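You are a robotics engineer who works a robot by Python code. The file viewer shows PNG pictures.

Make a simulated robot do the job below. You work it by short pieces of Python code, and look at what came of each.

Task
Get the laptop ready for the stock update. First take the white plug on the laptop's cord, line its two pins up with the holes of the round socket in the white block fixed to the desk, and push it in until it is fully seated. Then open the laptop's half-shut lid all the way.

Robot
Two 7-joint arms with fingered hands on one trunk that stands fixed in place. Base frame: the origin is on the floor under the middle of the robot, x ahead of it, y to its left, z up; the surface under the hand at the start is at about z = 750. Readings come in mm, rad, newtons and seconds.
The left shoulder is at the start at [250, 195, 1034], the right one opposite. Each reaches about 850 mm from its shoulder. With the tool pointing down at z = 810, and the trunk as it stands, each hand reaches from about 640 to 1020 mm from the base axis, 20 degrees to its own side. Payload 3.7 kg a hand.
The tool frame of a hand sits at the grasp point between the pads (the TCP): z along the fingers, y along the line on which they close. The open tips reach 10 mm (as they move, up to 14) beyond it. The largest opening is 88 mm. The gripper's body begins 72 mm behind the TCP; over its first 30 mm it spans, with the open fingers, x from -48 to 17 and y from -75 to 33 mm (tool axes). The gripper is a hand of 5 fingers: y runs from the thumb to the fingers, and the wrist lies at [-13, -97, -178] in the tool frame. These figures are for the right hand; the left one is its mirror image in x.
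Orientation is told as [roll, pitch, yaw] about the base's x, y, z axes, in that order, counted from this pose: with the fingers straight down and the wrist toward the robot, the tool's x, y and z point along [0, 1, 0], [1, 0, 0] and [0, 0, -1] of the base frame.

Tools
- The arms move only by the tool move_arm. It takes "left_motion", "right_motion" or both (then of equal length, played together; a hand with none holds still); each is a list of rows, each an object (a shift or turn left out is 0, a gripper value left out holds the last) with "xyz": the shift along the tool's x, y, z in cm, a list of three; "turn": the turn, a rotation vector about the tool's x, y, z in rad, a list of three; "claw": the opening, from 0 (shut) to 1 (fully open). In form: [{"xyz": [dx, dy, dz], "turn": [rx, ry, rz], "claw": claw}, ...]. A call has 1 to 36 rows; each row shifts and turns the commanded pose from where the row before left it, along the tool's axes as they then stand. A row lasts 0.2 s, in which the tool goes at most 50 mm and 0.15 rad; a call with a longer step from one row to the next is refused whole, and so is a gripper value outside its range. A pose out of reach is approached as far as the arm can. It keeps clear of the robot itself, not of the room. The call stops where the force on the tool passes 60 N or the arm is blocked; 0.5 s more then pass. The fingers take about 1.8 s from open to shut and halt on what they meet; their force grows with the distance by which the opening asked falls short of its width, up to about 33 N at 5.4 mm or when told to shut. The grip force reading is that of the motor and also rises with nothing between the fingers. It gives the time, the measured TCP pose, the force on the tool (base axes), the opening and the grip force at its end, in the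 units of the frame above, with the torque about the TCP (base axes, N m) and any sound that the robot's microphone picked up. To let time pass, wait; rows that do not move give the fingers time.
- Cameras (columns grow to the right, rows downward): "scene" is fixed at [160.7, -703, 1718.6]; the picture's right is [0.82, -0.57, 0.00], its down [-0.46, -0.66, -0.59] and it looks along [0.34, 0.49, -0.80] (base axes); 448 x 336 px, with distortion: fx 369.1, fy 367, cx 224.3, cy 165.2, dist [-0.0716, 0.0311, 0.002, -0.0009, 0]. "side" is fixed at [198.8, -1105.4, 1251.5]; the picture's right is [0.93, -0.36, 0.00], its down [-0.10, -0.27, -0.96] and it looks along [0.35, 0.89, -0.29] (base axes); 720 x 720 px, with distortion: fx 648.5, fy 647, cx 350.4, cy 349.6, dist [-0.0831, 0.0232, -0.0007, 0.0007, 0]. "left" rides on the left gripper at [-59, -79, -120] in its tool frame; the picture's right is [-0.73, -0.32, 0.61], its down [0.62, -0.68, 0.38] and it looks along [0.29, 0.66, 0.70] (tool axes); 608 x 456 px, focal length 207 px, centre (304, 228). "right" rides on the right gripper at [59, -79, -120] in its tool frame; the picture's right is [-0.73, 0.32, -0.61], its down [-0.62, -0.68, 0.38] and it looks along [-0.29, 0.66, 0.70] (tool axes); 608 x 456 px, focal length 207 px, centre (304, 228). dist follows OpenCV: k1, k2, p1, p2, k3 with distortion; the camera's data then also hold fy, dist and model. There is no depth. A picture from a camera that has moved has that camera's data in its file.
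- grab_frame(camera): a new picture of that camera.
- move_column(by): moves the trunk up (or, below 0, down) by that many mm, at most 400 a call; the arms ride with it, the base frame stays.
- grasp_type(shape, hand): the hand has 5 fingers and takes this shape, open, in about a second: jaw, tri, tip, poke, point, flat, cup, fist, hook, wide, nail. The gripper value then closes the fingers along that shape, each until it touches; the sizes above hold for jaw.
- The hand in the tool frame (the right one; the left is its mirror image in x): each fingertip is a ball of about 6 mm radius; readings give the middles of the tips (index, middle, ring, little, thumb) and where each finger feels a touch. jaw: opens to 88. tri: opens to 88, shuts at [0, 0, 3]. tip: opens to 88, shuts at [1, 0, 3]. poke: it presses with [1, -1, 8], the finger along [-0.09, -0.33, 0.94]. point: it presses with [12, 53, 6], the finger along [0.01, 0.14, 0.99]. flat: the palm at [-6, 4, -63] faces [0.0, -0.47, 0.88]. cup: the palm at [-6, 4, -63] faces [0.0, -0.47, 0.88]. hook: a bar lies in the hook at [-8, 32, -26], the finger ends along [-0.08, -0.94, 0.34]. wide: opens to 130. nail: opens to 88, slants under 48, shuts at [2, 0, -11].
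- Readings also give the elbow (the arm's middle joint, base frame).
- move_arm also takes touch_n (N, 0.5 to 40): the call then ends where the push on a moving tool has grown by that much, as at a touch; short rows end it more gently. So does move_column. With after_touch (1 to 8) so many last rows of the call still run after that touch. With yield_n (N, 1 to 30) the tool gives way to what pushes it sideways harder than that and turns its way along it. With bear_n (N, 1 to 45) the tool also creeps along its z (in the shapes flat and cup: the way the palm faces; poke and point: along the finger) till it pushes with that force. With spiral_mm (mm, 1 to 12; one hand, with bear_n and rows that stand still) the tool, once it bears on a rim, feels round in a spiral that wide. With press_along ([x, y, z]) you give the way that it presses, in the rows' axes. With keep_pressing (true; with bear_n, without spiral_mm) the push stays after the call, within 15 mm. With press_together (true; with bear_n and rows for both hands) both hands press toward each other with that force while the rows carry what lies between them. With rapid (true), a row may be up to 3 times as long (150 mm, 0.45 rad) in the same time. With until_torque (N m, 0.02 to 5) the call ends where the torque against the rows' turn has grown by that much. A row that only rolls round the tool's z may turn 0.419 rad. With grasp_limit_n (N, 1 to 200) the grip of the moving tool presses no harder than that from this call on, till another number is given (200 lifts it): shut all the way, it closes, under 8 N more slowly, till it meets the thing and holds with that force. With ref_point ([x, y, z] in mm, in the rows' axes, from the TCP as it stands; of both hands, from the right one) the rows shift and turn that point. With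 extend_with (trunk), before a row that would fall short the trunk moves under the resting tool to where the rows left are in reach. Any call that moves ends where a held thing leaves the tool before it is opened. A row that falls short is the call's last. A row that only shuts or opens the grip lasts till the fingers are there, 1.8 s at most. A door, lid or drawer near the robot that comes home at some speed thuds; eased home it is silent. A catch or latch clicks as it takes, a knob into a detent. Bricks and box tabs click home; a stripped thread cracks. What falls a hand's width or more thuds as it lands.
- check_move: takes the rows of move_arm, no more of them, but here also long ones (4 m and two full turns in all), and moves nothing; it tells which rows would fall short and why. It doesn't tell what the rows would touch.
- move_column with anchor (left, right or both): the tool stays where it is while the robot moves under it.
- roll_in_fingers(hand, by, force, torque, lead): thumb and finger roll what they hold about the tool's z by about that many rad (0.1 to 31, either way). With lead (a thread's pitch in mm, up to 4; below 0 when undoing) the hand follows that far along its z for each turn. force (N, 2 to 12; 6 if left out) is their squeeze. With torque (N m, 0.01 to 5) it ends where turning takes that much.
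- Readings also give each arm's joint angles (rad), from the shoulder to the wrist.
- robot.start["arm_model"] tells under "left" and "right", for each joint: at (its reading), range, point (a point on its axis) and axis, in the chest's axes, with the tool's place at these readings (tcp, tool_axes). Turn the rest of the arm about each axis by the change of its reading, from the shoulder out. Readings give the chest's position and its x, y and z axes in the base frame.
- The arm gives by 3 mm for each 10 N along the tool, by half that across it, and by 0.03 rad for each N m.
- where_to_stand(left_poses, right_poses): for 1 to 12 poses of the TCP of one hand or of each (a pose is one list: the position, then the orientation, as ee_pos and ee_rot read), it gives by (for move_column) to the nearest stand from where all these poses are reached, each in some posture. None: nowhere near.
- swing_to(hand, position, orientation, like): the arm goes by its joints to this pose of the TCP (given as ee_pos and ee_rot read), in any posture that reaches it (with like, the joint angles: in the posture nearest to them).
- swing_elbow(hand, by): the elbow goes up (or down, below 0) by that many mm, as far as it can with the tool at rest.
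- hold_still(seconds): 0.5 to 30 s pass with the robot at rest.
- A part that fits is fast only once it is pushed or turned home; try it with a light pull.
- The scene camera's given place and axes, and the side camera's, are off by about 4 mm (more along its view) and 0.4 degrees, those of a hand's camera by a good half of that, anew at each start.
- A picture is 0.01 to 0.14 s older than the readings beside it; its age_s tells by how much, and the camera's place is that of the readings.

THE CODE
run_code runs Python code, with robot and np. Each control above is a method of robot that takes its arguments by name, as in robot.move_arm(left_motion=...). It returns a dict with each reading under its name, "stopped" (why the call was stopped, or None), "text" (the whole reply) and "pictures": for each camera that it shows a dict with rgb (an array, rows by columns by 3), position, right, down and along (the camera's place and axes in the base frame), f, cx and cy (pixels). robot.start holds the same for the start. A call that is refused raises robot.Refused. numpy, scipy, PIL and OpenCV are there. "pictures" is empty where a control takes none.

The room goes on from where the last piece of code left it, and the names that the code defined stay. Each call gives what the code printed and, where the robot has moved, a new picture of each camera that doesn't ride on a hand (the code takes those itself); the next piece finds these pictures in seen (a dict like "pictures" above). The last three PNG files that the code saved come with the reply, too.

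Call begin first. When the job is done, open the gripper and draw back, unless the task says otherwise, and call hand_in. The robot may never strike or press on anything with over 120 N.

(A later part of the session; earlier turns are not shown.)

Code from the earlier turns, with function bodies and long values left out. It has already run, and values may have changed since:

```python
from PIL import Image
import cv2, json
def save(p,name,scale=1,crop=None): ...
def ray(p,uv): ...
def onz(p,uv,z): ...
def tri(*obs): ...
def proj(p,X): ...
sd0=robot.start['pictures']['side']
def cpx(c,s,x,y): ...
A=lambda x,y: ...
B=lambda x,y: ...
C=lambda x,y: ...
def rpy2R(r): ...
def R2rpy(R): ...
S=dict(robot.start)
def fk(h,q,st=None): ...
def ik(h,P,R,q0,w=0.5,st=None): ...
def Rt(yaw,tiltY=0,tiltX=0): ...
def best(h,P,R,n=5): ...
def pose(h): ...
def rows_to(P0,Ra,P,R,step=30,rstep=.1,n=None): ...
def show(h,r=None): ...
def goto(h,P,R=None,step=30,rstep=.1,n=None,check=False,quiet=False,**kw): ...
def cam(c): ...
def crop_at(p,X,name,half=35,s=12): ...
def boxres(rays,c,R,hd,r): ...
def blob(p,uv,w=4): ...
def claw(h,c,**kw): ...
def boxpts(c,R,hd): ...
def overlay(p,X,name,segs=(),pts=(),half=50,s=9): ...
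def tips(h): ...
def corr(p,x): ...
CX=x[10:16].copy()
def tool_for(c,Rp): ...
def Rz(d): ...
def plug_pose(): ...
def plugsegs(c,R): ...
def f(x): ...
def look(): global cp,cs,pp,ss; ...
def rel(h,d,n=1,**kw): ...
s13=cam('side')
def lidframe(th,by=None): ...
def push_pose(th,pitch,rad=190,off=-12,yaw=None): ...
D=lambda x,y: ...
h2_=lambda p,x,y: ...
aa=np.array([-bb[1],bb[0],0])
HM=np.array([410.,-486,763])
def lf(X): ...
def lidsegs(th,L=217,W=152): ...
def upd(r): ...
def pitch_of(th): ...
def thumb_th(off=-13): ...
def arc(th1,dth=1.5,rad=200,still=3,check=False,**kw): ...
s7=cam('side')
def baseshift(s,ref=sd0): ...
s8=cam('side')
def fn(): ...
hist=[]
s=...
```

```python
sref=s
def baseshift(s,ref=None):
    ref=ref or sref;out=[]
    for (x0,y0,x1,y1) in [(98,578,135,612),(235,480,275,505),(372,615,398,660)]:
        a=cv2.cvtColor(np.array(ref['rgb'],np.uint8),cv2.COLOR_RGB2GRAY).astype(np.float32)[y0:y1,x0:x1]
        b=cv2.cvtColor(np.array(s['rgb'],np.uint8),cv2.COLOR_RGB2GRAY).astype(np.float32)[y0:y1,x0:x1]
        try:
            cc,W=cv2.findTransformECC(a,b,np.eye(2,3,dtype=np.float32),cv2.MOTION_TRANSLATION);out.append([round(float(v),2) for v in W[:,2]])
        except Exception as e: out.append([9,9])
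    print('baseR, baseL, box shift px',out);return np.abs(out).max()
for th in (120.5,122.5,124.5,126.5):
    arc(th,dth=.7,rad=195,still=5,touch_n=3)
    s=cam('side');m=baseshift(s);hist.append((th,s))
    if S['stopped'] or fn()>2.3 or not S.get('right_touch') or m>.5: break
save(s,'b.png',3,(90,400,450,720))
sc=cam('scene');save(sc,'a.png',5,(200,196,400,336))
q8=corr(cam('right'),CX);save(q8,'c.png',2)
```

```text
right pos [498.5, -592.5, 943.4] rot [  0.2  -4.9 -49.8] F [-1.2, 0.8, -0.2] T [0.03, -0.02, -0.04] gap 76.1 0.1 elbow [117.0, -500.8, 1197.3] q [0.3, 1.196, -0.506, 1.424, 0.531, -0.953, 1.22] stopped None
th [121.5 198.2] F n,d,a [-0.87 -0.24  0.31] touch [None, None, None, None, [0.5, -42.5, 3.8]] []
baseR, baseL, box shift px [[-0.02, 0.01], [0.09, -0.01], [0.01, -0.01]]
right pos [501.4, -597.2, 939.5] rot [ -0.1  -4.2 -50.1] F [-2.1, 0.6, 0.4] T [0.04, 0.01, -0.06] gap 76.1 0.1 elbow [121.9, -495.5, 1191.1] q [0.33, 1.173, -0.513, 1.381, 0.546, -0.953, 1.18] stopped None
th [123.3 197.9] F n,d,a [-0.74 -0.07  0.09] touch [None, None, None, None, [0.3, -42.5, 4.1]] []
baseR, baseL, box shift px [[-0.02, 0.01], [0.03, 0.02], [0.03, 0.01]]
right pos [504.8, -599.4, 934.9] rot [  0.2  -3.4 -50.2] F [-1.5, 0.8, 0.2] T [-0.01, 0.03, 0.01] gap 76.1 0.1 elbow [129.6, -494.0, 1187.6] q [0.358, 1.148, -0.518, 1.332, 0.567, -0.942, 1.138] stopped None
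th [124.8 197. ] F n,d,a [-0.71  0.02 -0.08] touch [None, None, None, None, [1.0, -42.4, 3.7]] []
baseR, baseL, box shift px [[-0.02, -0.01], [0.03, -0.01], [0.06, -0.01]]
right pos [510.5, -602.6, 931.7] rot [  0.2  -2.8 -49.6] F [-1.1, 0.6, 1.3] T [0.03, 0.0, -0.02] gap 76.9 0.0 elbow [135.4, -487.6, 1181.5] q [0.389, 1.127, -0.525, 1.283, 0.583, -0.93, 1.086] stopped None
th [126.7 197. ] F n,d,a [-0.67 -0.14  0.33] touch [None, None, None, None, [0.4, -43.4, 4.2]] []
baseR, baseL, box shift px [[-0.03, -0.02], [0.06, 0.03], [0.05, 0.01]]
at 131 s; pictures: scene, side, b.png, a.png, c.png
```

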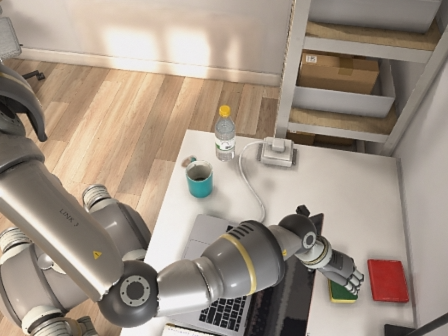

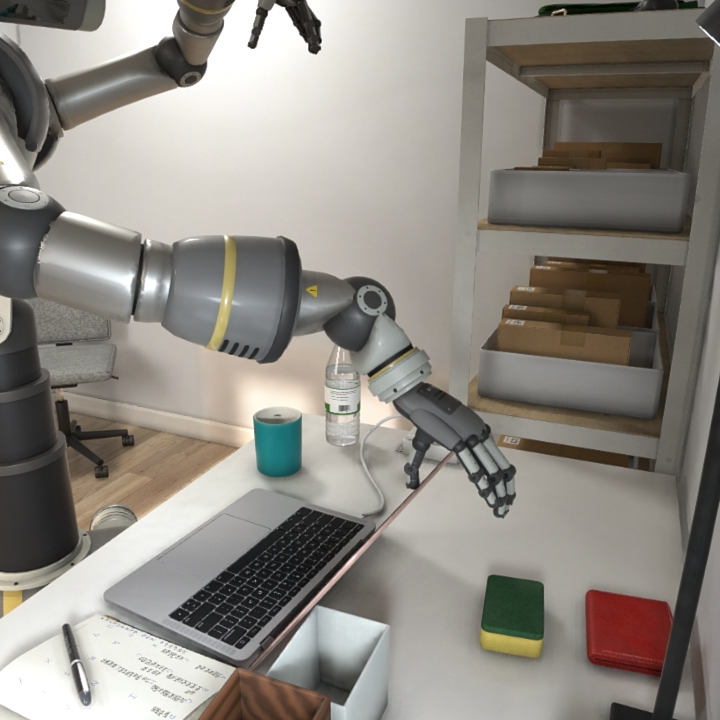

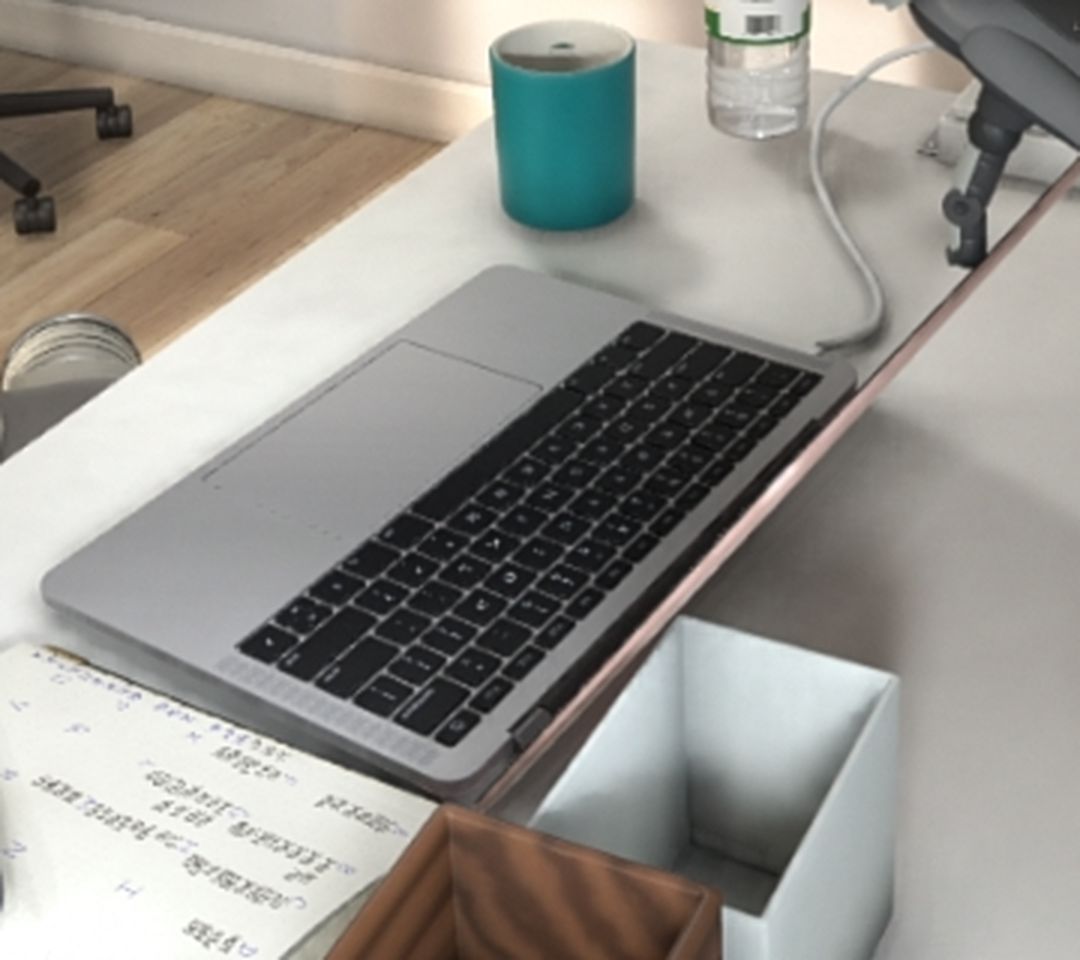

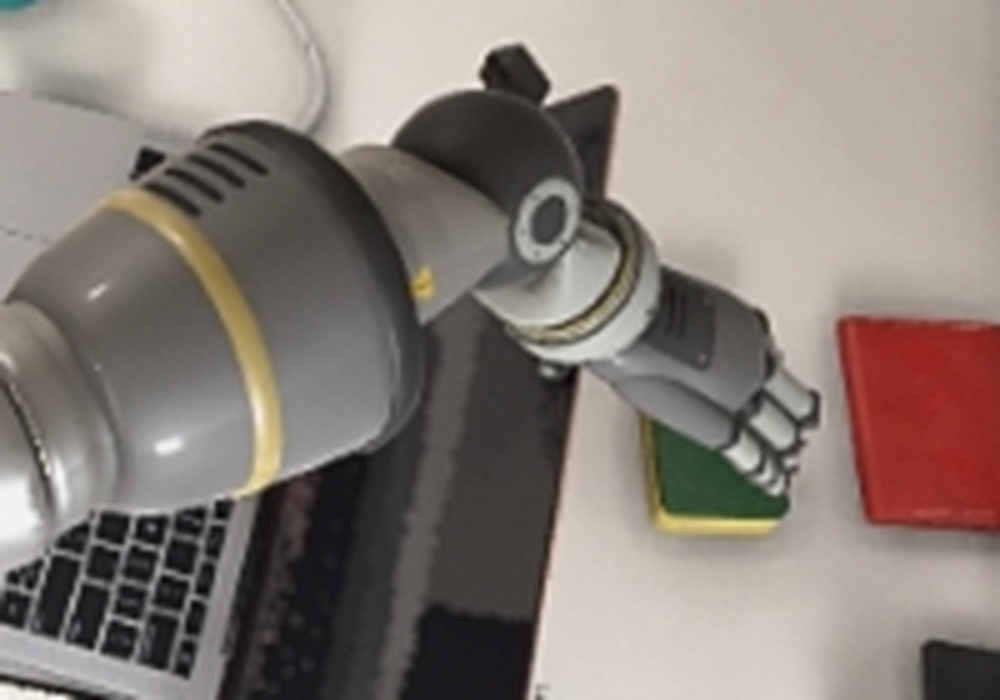

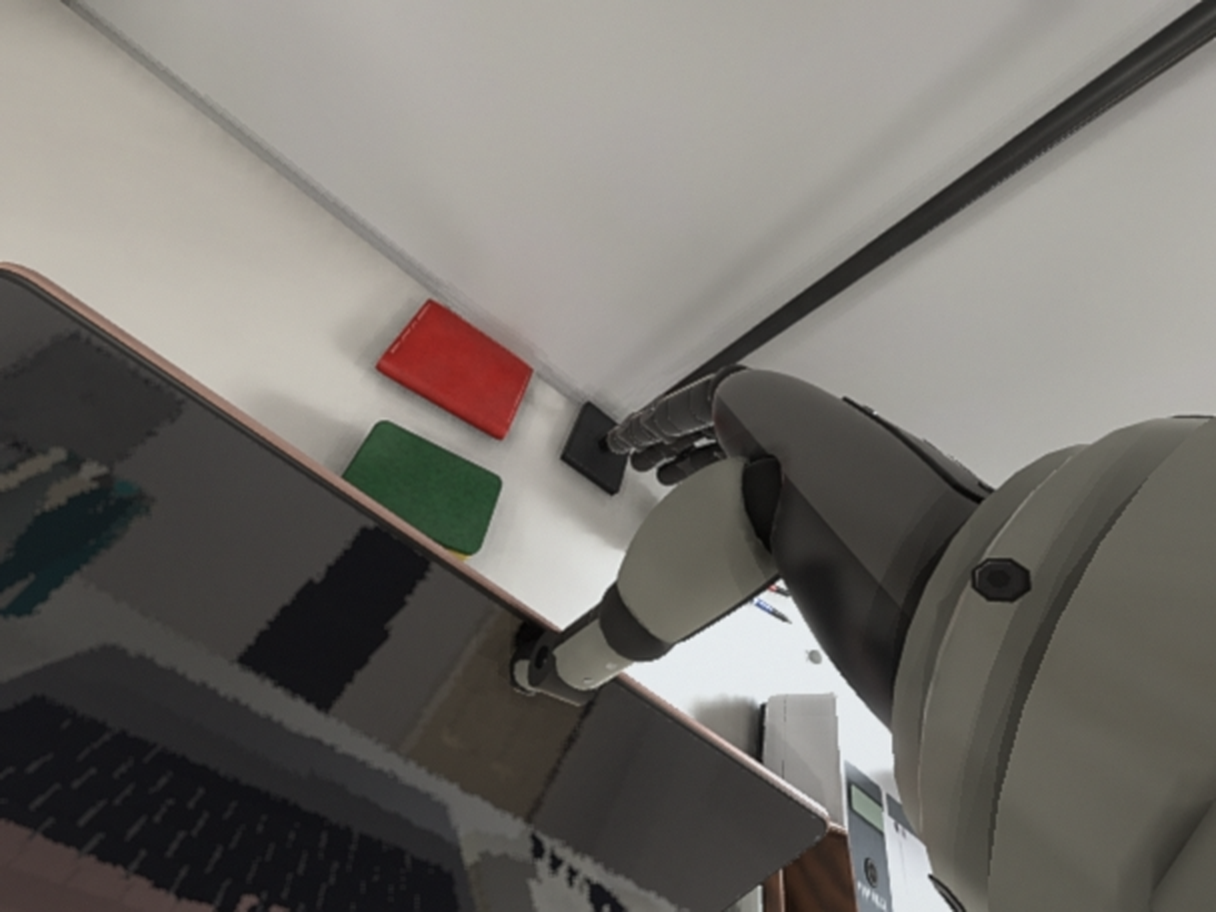

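```python
for th in (128,129.3,130.6,132):
    arc(th,dth=.5,rad=196,still=5,touch_n=3)
    s=cam('side');m=baseshift(s);hist.append((th,s))
    if S['stopped'] or fn()>1.6 or not S.get('right_touch') or m>.4: break
save(s,'b.png',3,(90,400,450,720))
ims=[Image.fromarray(np.array(h[1]['rgb'],np.uint8)).crop((280,570,360,650)).resize((400,400),Image.LANCZOS) for h in hist[-4:]]
W=Image.new('RGB',(1600,400));[W.paste(im,(400*i,0)) for i,im in enumerate(ims)];W.save('a.png')
```

```text
right pos [512.3, -611.4, 928.0] rot [ -0.4  -2.9 -50.2] F [0.8, -0.2, -0.2] T [-0.03, 0.01, 0.0] gap 75.8 0.1 elbow [140.9, -486.4, 1176.8] q [0.412, 1.107, -0.531, 1.239, 0.574, -0.925, 1.063] stopped None
th [129.3 198.1] F n,d,a [-0.89 -0.22  0.32] touch [None, None, None, None, [0.6, -41.3, 4.3]] []
baseR, baseL, box shift px [[-0.03, -0.01], [0.08, -0.01], [3.9, 1.28]]
at 135 s; pictures: scene, side, b.png, a.png
```

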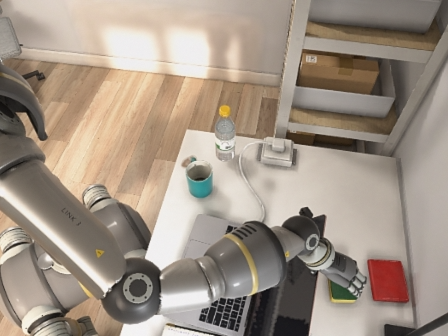

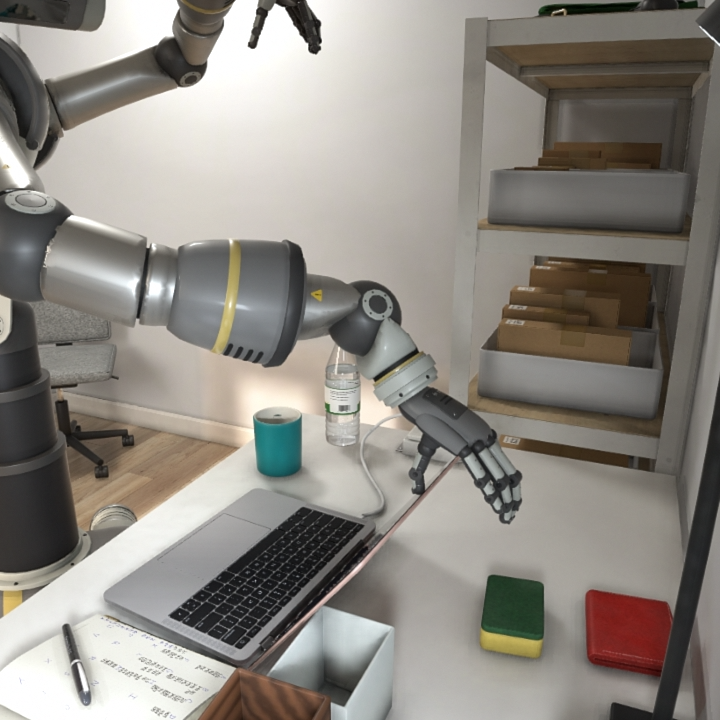

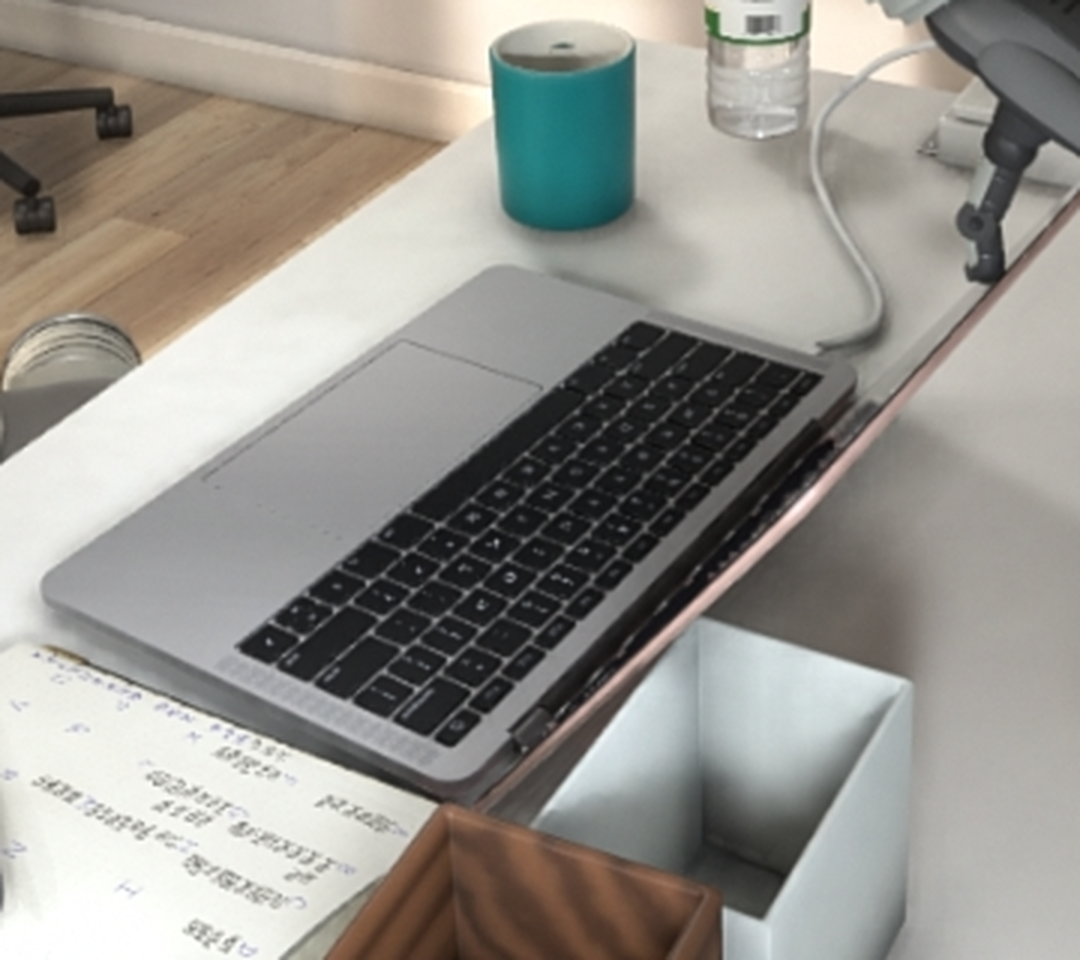

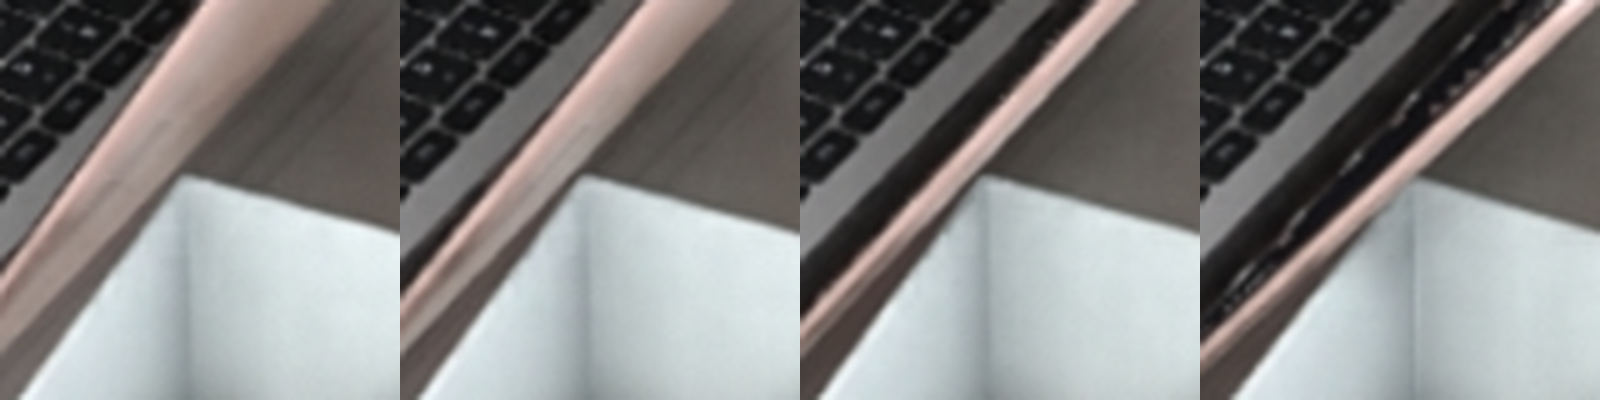

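```python
def baseonly(s):
    out=[]
    for (x0,y0,x1,y1) in [(98,578,135,612),(235,480,275,505)]:
        a=cv2.cvtColor(np.array(sref['rgb'],np.uint8),cv2.COLOR_RGB2GRAY).astype(np.float32)[y0:y1,x0:x1]
        b=cv2.cvtColor(np.array(s['rgb'],np.uint8),cv2.COLOR_RGB2GRAY).astype(np.float32)[y0:y1,x0:x1]
        try:
            cc,W=cv2.findTransformECC(a,b,np.eye(2,3,dtype=np.float32),cv2.MOTION_TRANSLATION);out.append([round(float(v),2) for v in W[:,2]])
        except Exception as e: out.append([9,9])
    print('base shift px',out);return np.abs(out).max()
def strip(n=4,box=(260,560,440,720),sc=2.2):
    w,h=int((box[2]-box[0])*sc),int((box[3]-box[1])*sc)
    ims=[Image.fromarray(np.array(x[1]['rgb'],np.uint8)).crop(box).resize((w,h),Image.LANCZOS) for x in hist[-n:]]
    W=Image.new('RGB',(w*n,h));[W.paste(im,(w*i,0)) for i,im in enumerate(ims)];W.save('a.png')
for th in (130.4,131.7):
    arc(th,dth=.5,rad=196,still=5,touch_n=3)
    s=cam('side');m=baseonly(s);hist.append((th,s))
    if S['stopped'] or fn()>1.8 or not S.get('right_touch') or m>.4: break
save(s,'b.png',3,(90,400,450,720));strip()
```

```text
right pos [518.9, -614.3, 925.6] rot [  0.2  -3.3 -50. ] F [-0.6, 0.5, 0.3] T [0.0, 0.04, 0.04] gap 75.8 0.1 elbow [145.2, -482.2, 1175.4] q [0.424, 1.089, -0.531, 1.21, 0.569, -0.904, 1.052] stopped None
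th [130.8 201. ] F n,d,a [-0.83  0.05 -0.48] touch [None, None, None, None, [0.7, -41.3, 3.6]] []
base shift px [[0.0, 0.02], [0.06, 0.01]]
right pos [519.1, -615.6, 920.4] rot [  0.2  -3.3 -50. ] F [-0.5, 0.2, 0.0] T [0.01, 0.02, -0.01] gap 75.8 0.2 elbow [147.4, -478.1, 1171.7] q [0.429, 1.077, -0.532, 1.187, 0.565, -0.892, 1.045] stopped None
th [132.1 197.6] F n,d,a [-0.63  0.3  -0.21] touch [None, None, None, None, [1.2, -42.5, 4.5]] []
base shift px [[-0.03, 0.01], [0.04, 0.02]]
at 141 s; pictures: scene, side, b.png, a.png
```

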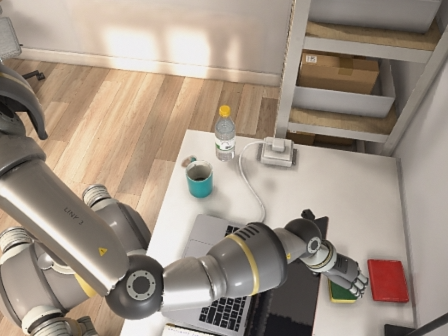

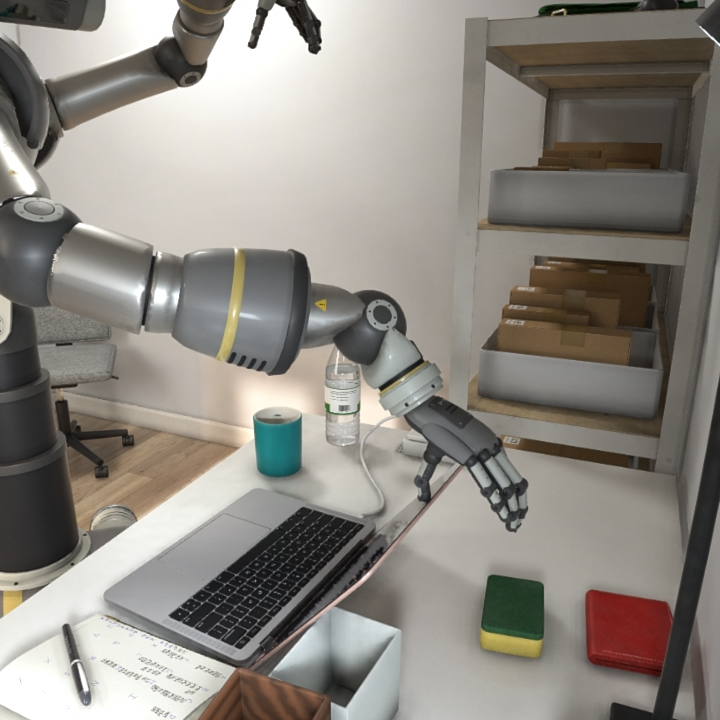

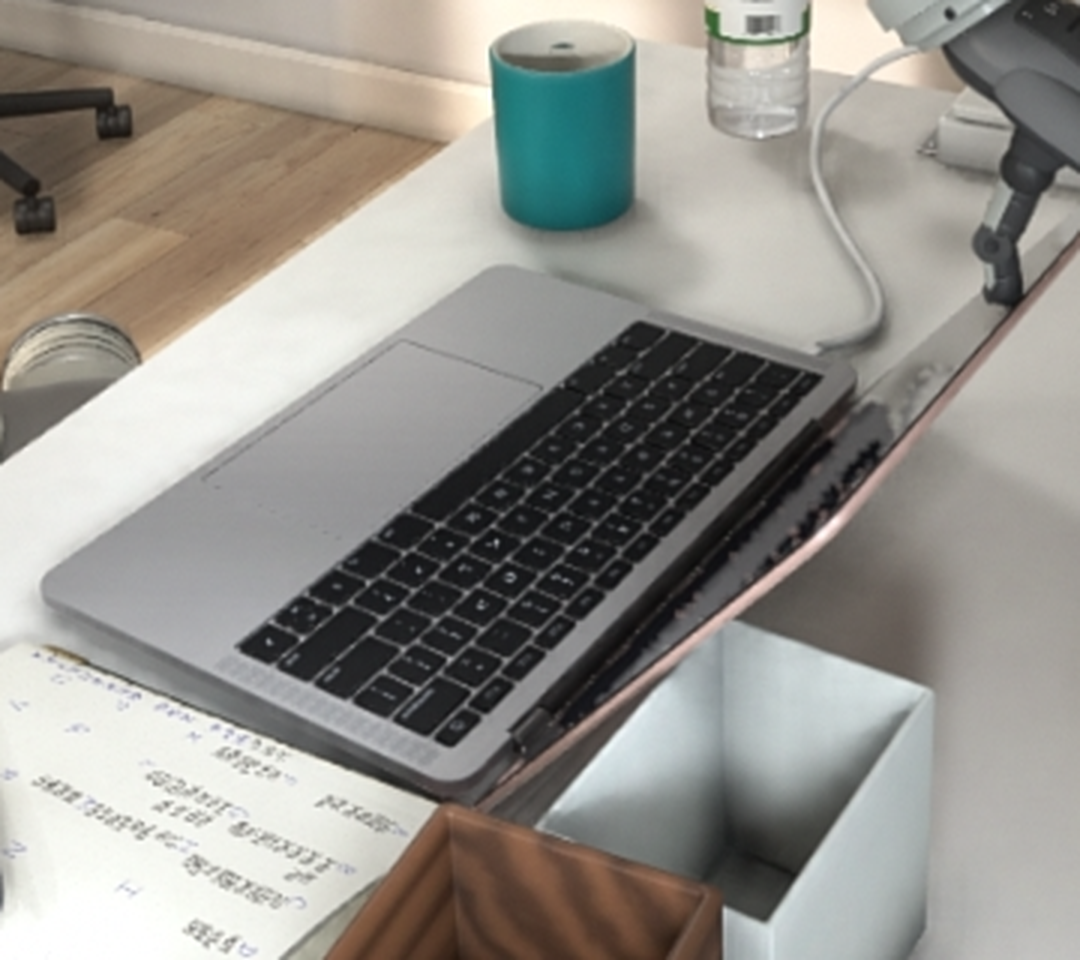

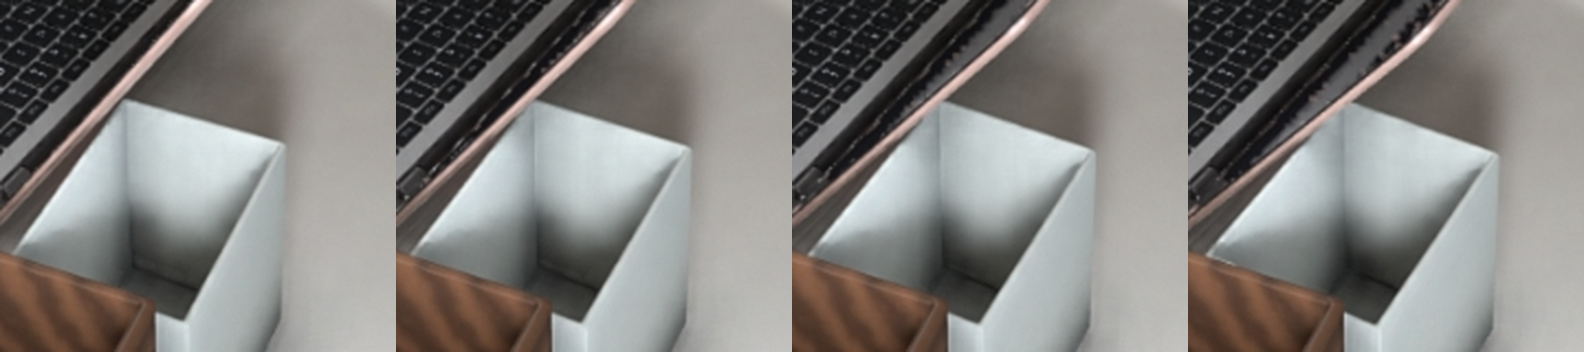

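```python
for th in (133.2,134.5,135.8,137):
    arc(th,dth=.5,rad=196,still=5,touch_n=3)
    s=cam('side');m=baseonly(s);hist.append((th,s))
    if S['stopped'] or fn()>1.6 or not S.get('right_touch') or m>.4: break
save(s,'b.png',3,(90,400,450,720));strip()
```

```text
right pos [521.6, -618.6, 920.1] rot [ -0.4  -2.7 -50. ] F [-1.2, 0.6, 2.4] T [0.09, 0.07, -0.04] gap 76.6 0.1 elbow [154.3, -478.3, 1168.4] q [0.459, 1.061, -0.539, 1.147, 0.574, -0.895, 1.005] stopped None
th [132.7 198.7] F n,d,a [-2.11  0.37  0.29] touch [None, None, None, None, [-0.1, -44.4, 3.0]] []
base shift px [[-0.02, -0.02], [0.07, 0.01]]
at 145 s; pictures: scene, side, b.png, a.png
```

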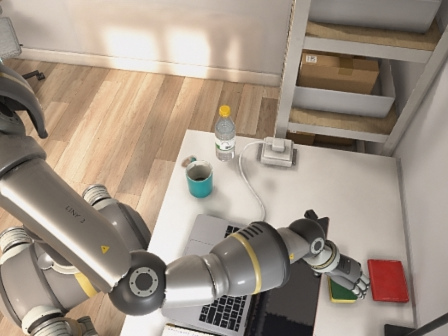

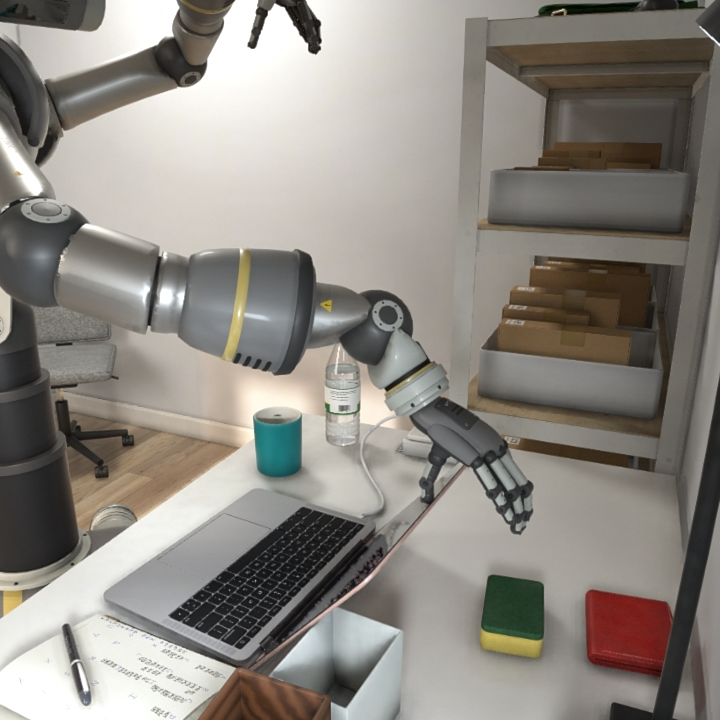

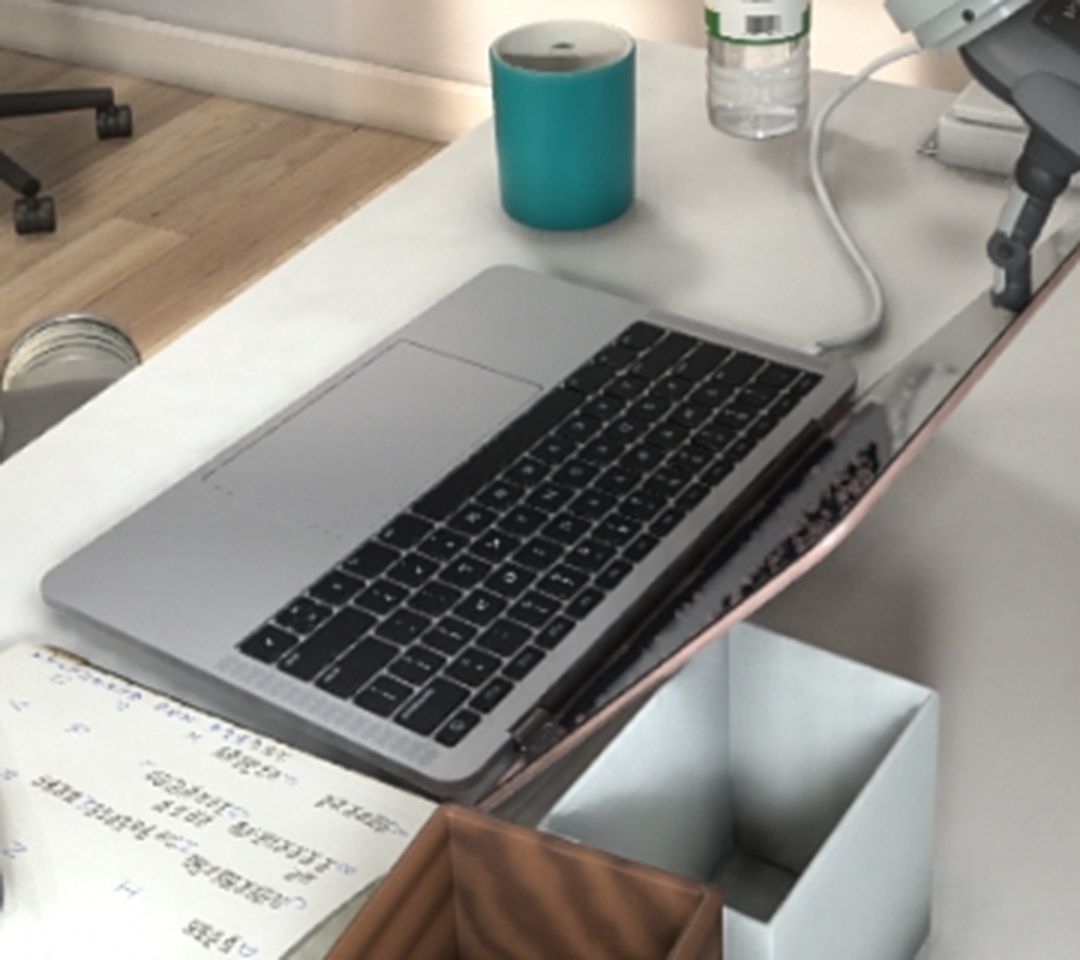

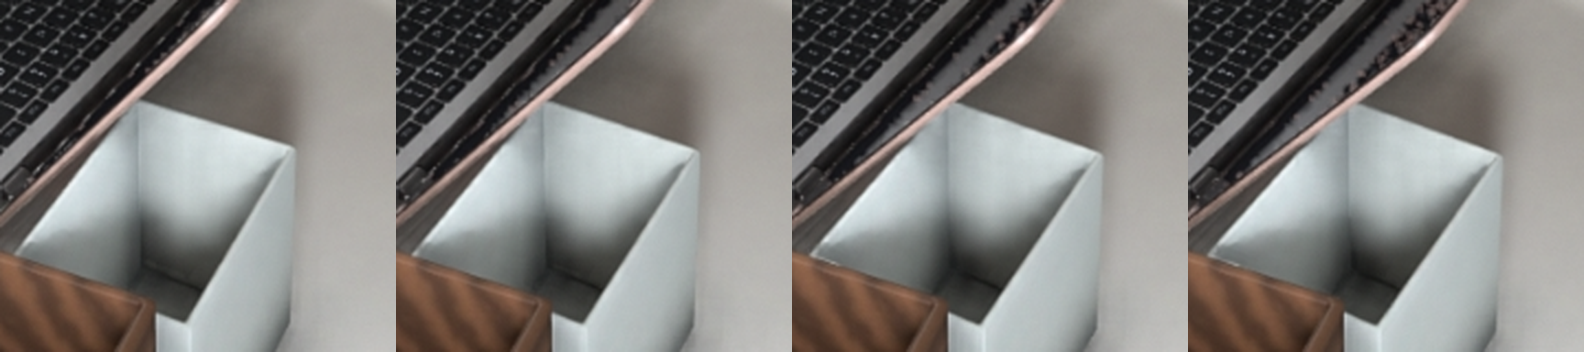

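```python
d,n=lidframe(132)
for i in range(2):
    P,R=pose('right')
    r=upd(robot.move_arm(right_motion=rows_to(P,R,P+2.5*n,R,n=3)+[{}]*6))
    F=np.array(S['right_mean force']);print(np.round(thumb_th(),1),np.round([F@n,F@d,F@aa],2),S['right_wrist_torque'],r['text'].split('chest axes')[1].split('\n')[1:])
    s=cam('side');m=baseonly(s);hist.append((0,s))
    if m>.6 or fn()>5: break
save(s,'b.png',3,(90,400,450,720));strip()
```

```text
[133.4 197.4] [-2.83  1.21  0.31] [0.09, 0.06, -0.01] []
base shift px [[-0.16, -1.03], [-0.34, -0.85]]
at 149 s; pictures: scene, side, b.png, a.png
```

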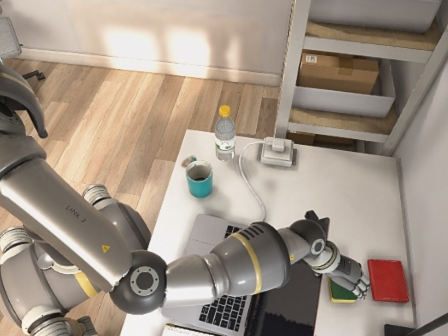

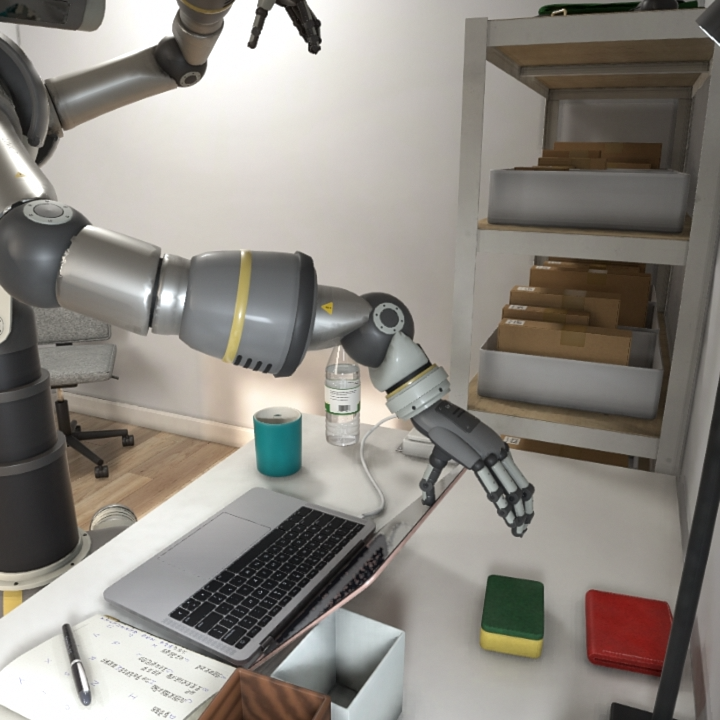

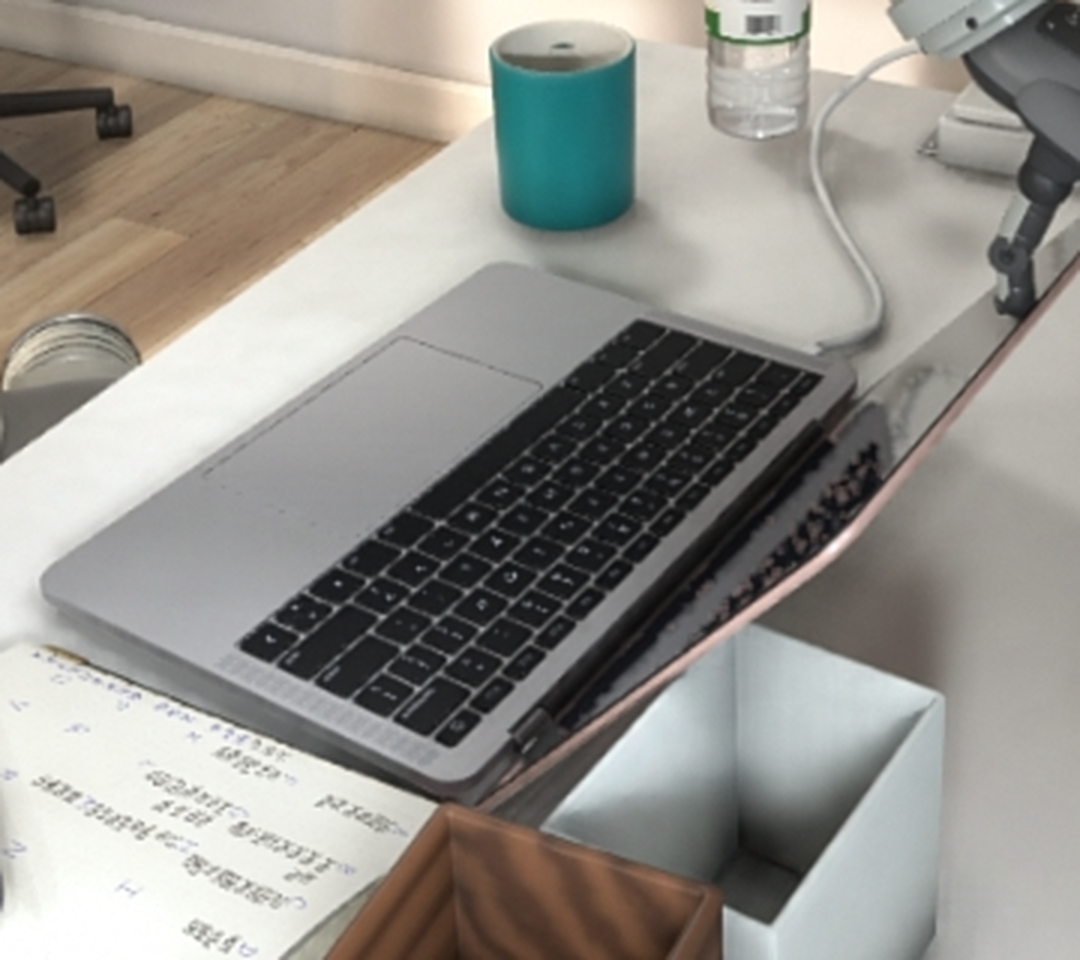

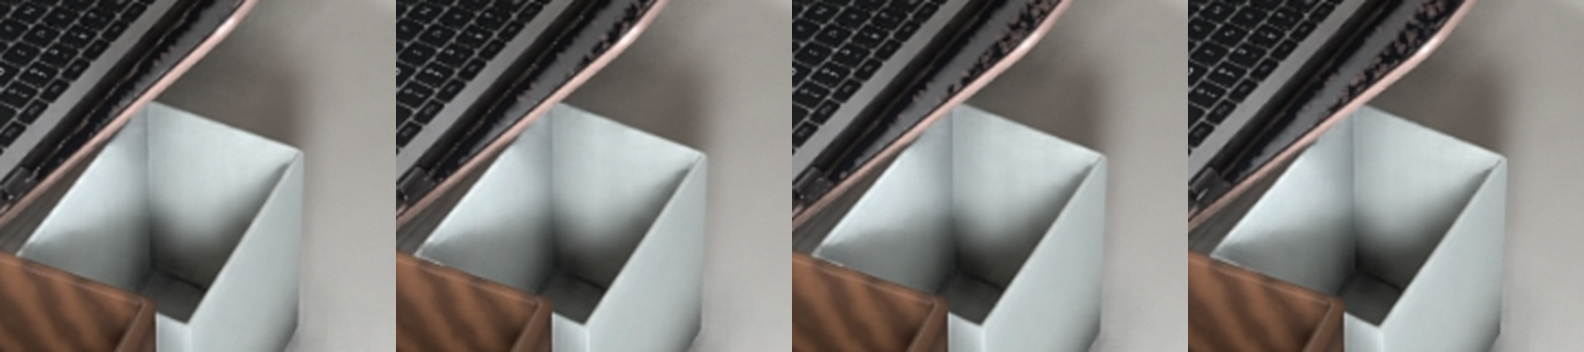

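```python
P,R=pose('right')
r=upd(robot.move_arm(right_motion=rows_to(P,R,P-12*n,R,n=12)+[{}]*3));show('right');print(S.get('right_touch'),r['text'].split('chest axes')[1].split('\n')[1:])
s=cam('side');baseonly(s);hist.append((0,s))
P,R=pose('right')
goto('right',P-20*n+np.array([0,0,70]),R,step=12,touch_n=4)
s=cam('side');baseonly(s);hist.append((0,s))
save(s,'b.png',3,(90,400,500,720));strip()
q9=corr(cam('right'),CX);save(q9,'c.png',2)
```

```text
right pos [516.2, -613.7, 924.8] rot [ -0.4  -2.8 -50.1] F [0.6, 1.0, -0.5] T [0.01, -0.03, -0.01] gap 80.9 0.1 elbow [148.0, -484.5, 1177.4] q [0.429, 1.087, -0.529, 1.206, 0.572, -0.918, 1.04] stopped None
None []
base shift px [[0.03, 0.01], [0.07, 0.04]]
right pos [505.7, -603.5, 1008.5] rot [ -0.4  -2.8 -50.1] F [-0.3, 0.3, 0.6] T [-0.01, -0.01, -0.01] gap 80.9 0.0 elbow [127.2, -508.7, 1223.3] q [0.419, 1.262, -0.501, 1.443, 0.684, -1.07, 1.091] stopped None
base shift px [[-0.01, 0.01], [0.24, 0.03]]
at 160 s; pictures: scene, side, b.png, a.png, c.png
```

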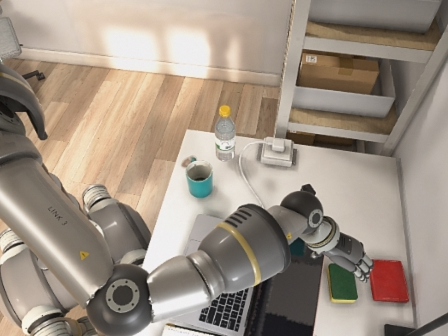

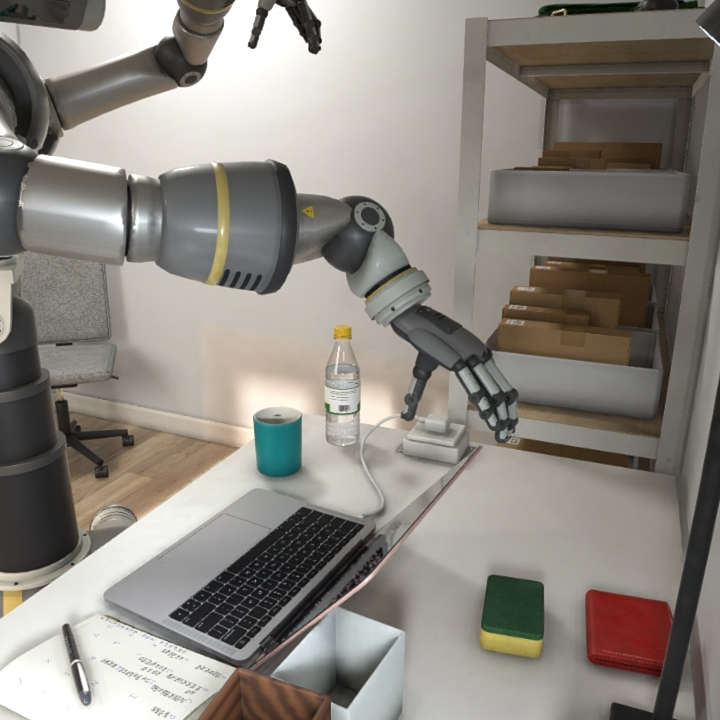

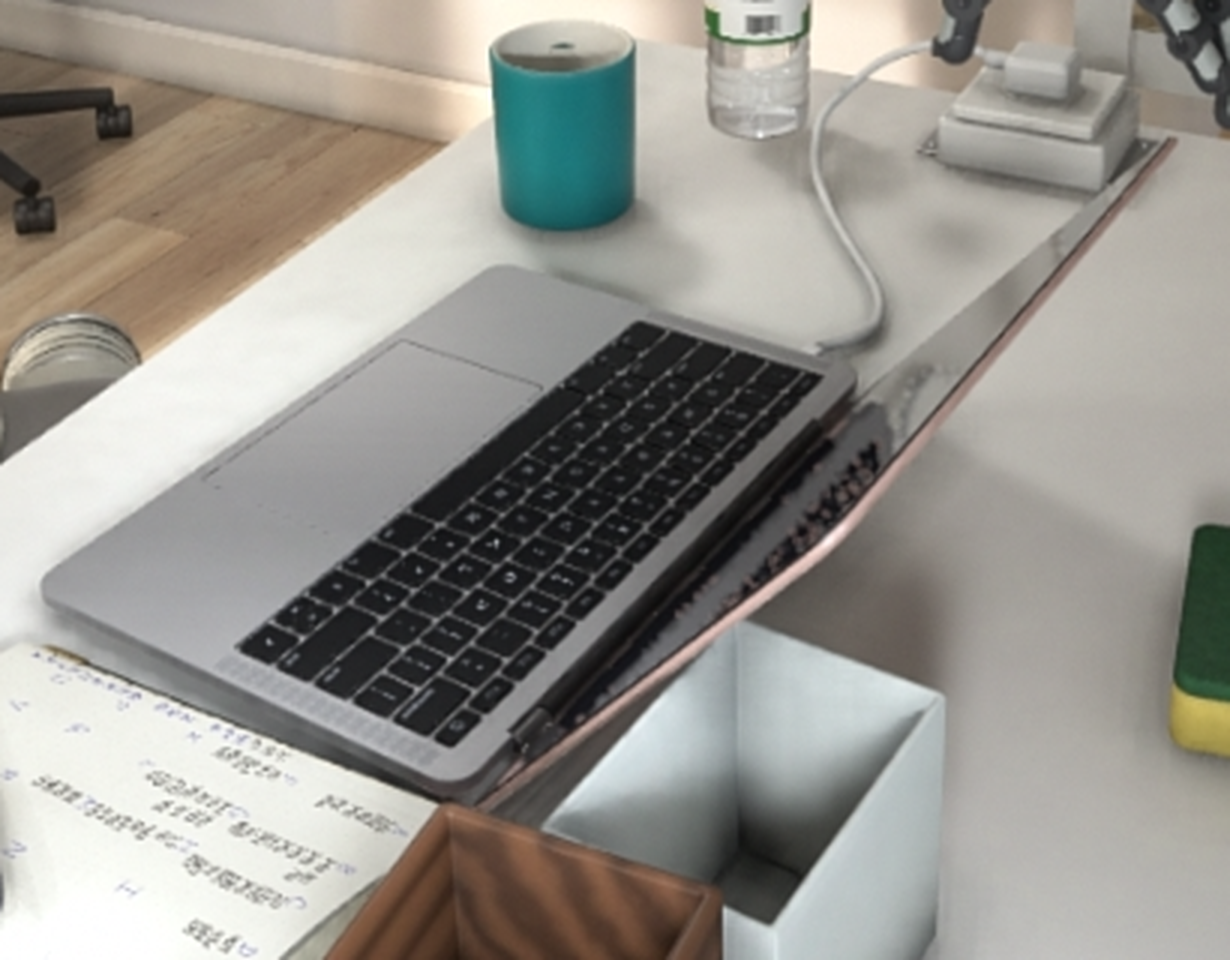

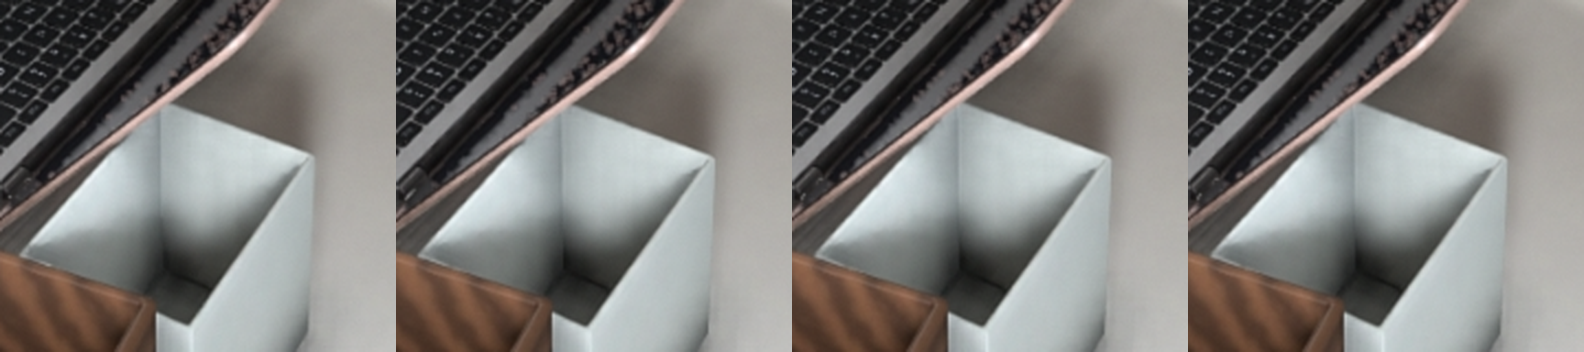

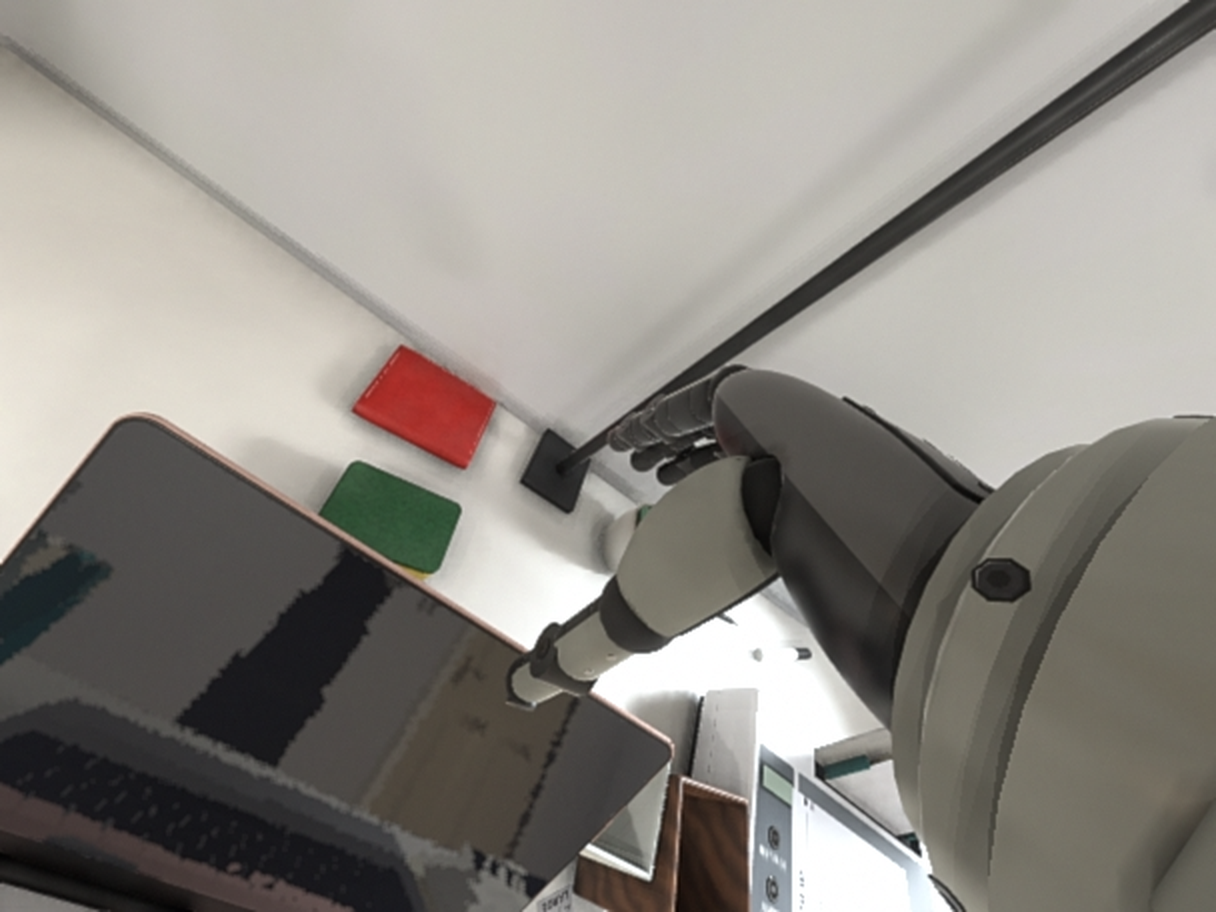

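```python
goto('right',[470,-470,1130],Rt(-30,0,-10),check=True)
goto('right',[470,-470,1130],Rt(-30,0,-10),step=25)
upd(robot.hold_still(seconds=2))
s=cam('side');baseonly(s);qf=corr(cam('right'),CX);sc=cam('scene')
W=Image.new('RGB',(1200,600))
for i,x in enumerate((s13,s)): W.paste(Image.fromarray(np.array(x['rgb'],np.uint8)).crop((412,400,462,450)).resize((600,600),Image.LANCZOS),(600*i,0))
W.save('a.png');save(qf,'b.png',2);save(sc,'c.png',3)
E=lambda x,y:(s,cpx((90,400),3,x,y))
for nm,a,b in [('FL',D(773,676),E(738,623)),('BL',D(985,737),E(944,697)),('BR',D(857,978),E(772,925))]:
    print(nm,lf(onz(*a,841)),lf(onz(*b,841)))
X=tri(h2_(q9,128,408),E(1178,133));x=lf(X[0]);print(X,x,np.degrees(np.arctan2(x[2],-x[1])))
```

```text
every row is in reach
right fingertips at the last pose, as now bent (base frame): [[515.0, -490.0, 1137.0], [509.0, -502.0, 1136.0], [502.0, -514.0, 1139.0], [491.0, -523.0, 1154.0], [428.0, -445.0, 1120.0]]
right pos [469.6, -470.2, 1130.1] rot [ -0.1  -9.7 -29.9] F [0.0, -0.1, -0.6] T [0.0, -0.02, 0.03] gap 80.9 0.1 elbow [72.8, -525.3, 1358.6] q [0.295, 1.71, -0.468, 2.089, 0.785, -0.99, 1.325] stopped None
base shift px [[0.01, 0.02], [0.08, 0.05]]
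FL [-123.9   62.9   78. ] [-118.4   79.9   78. ]
BL [-117.1  134.4   78. ] [-118.1  151.2   78. ]
BR [-216.9  145.5   78. ] [-218.3  147.7   78. ]
(array([ 611.7, -489.7,  913.2]), [0.9, 0.9]) [152.1 132.5 150.2] 131.41735676780678
at 166 s; pictures: scene, side, a.png, b.png, c.png
```

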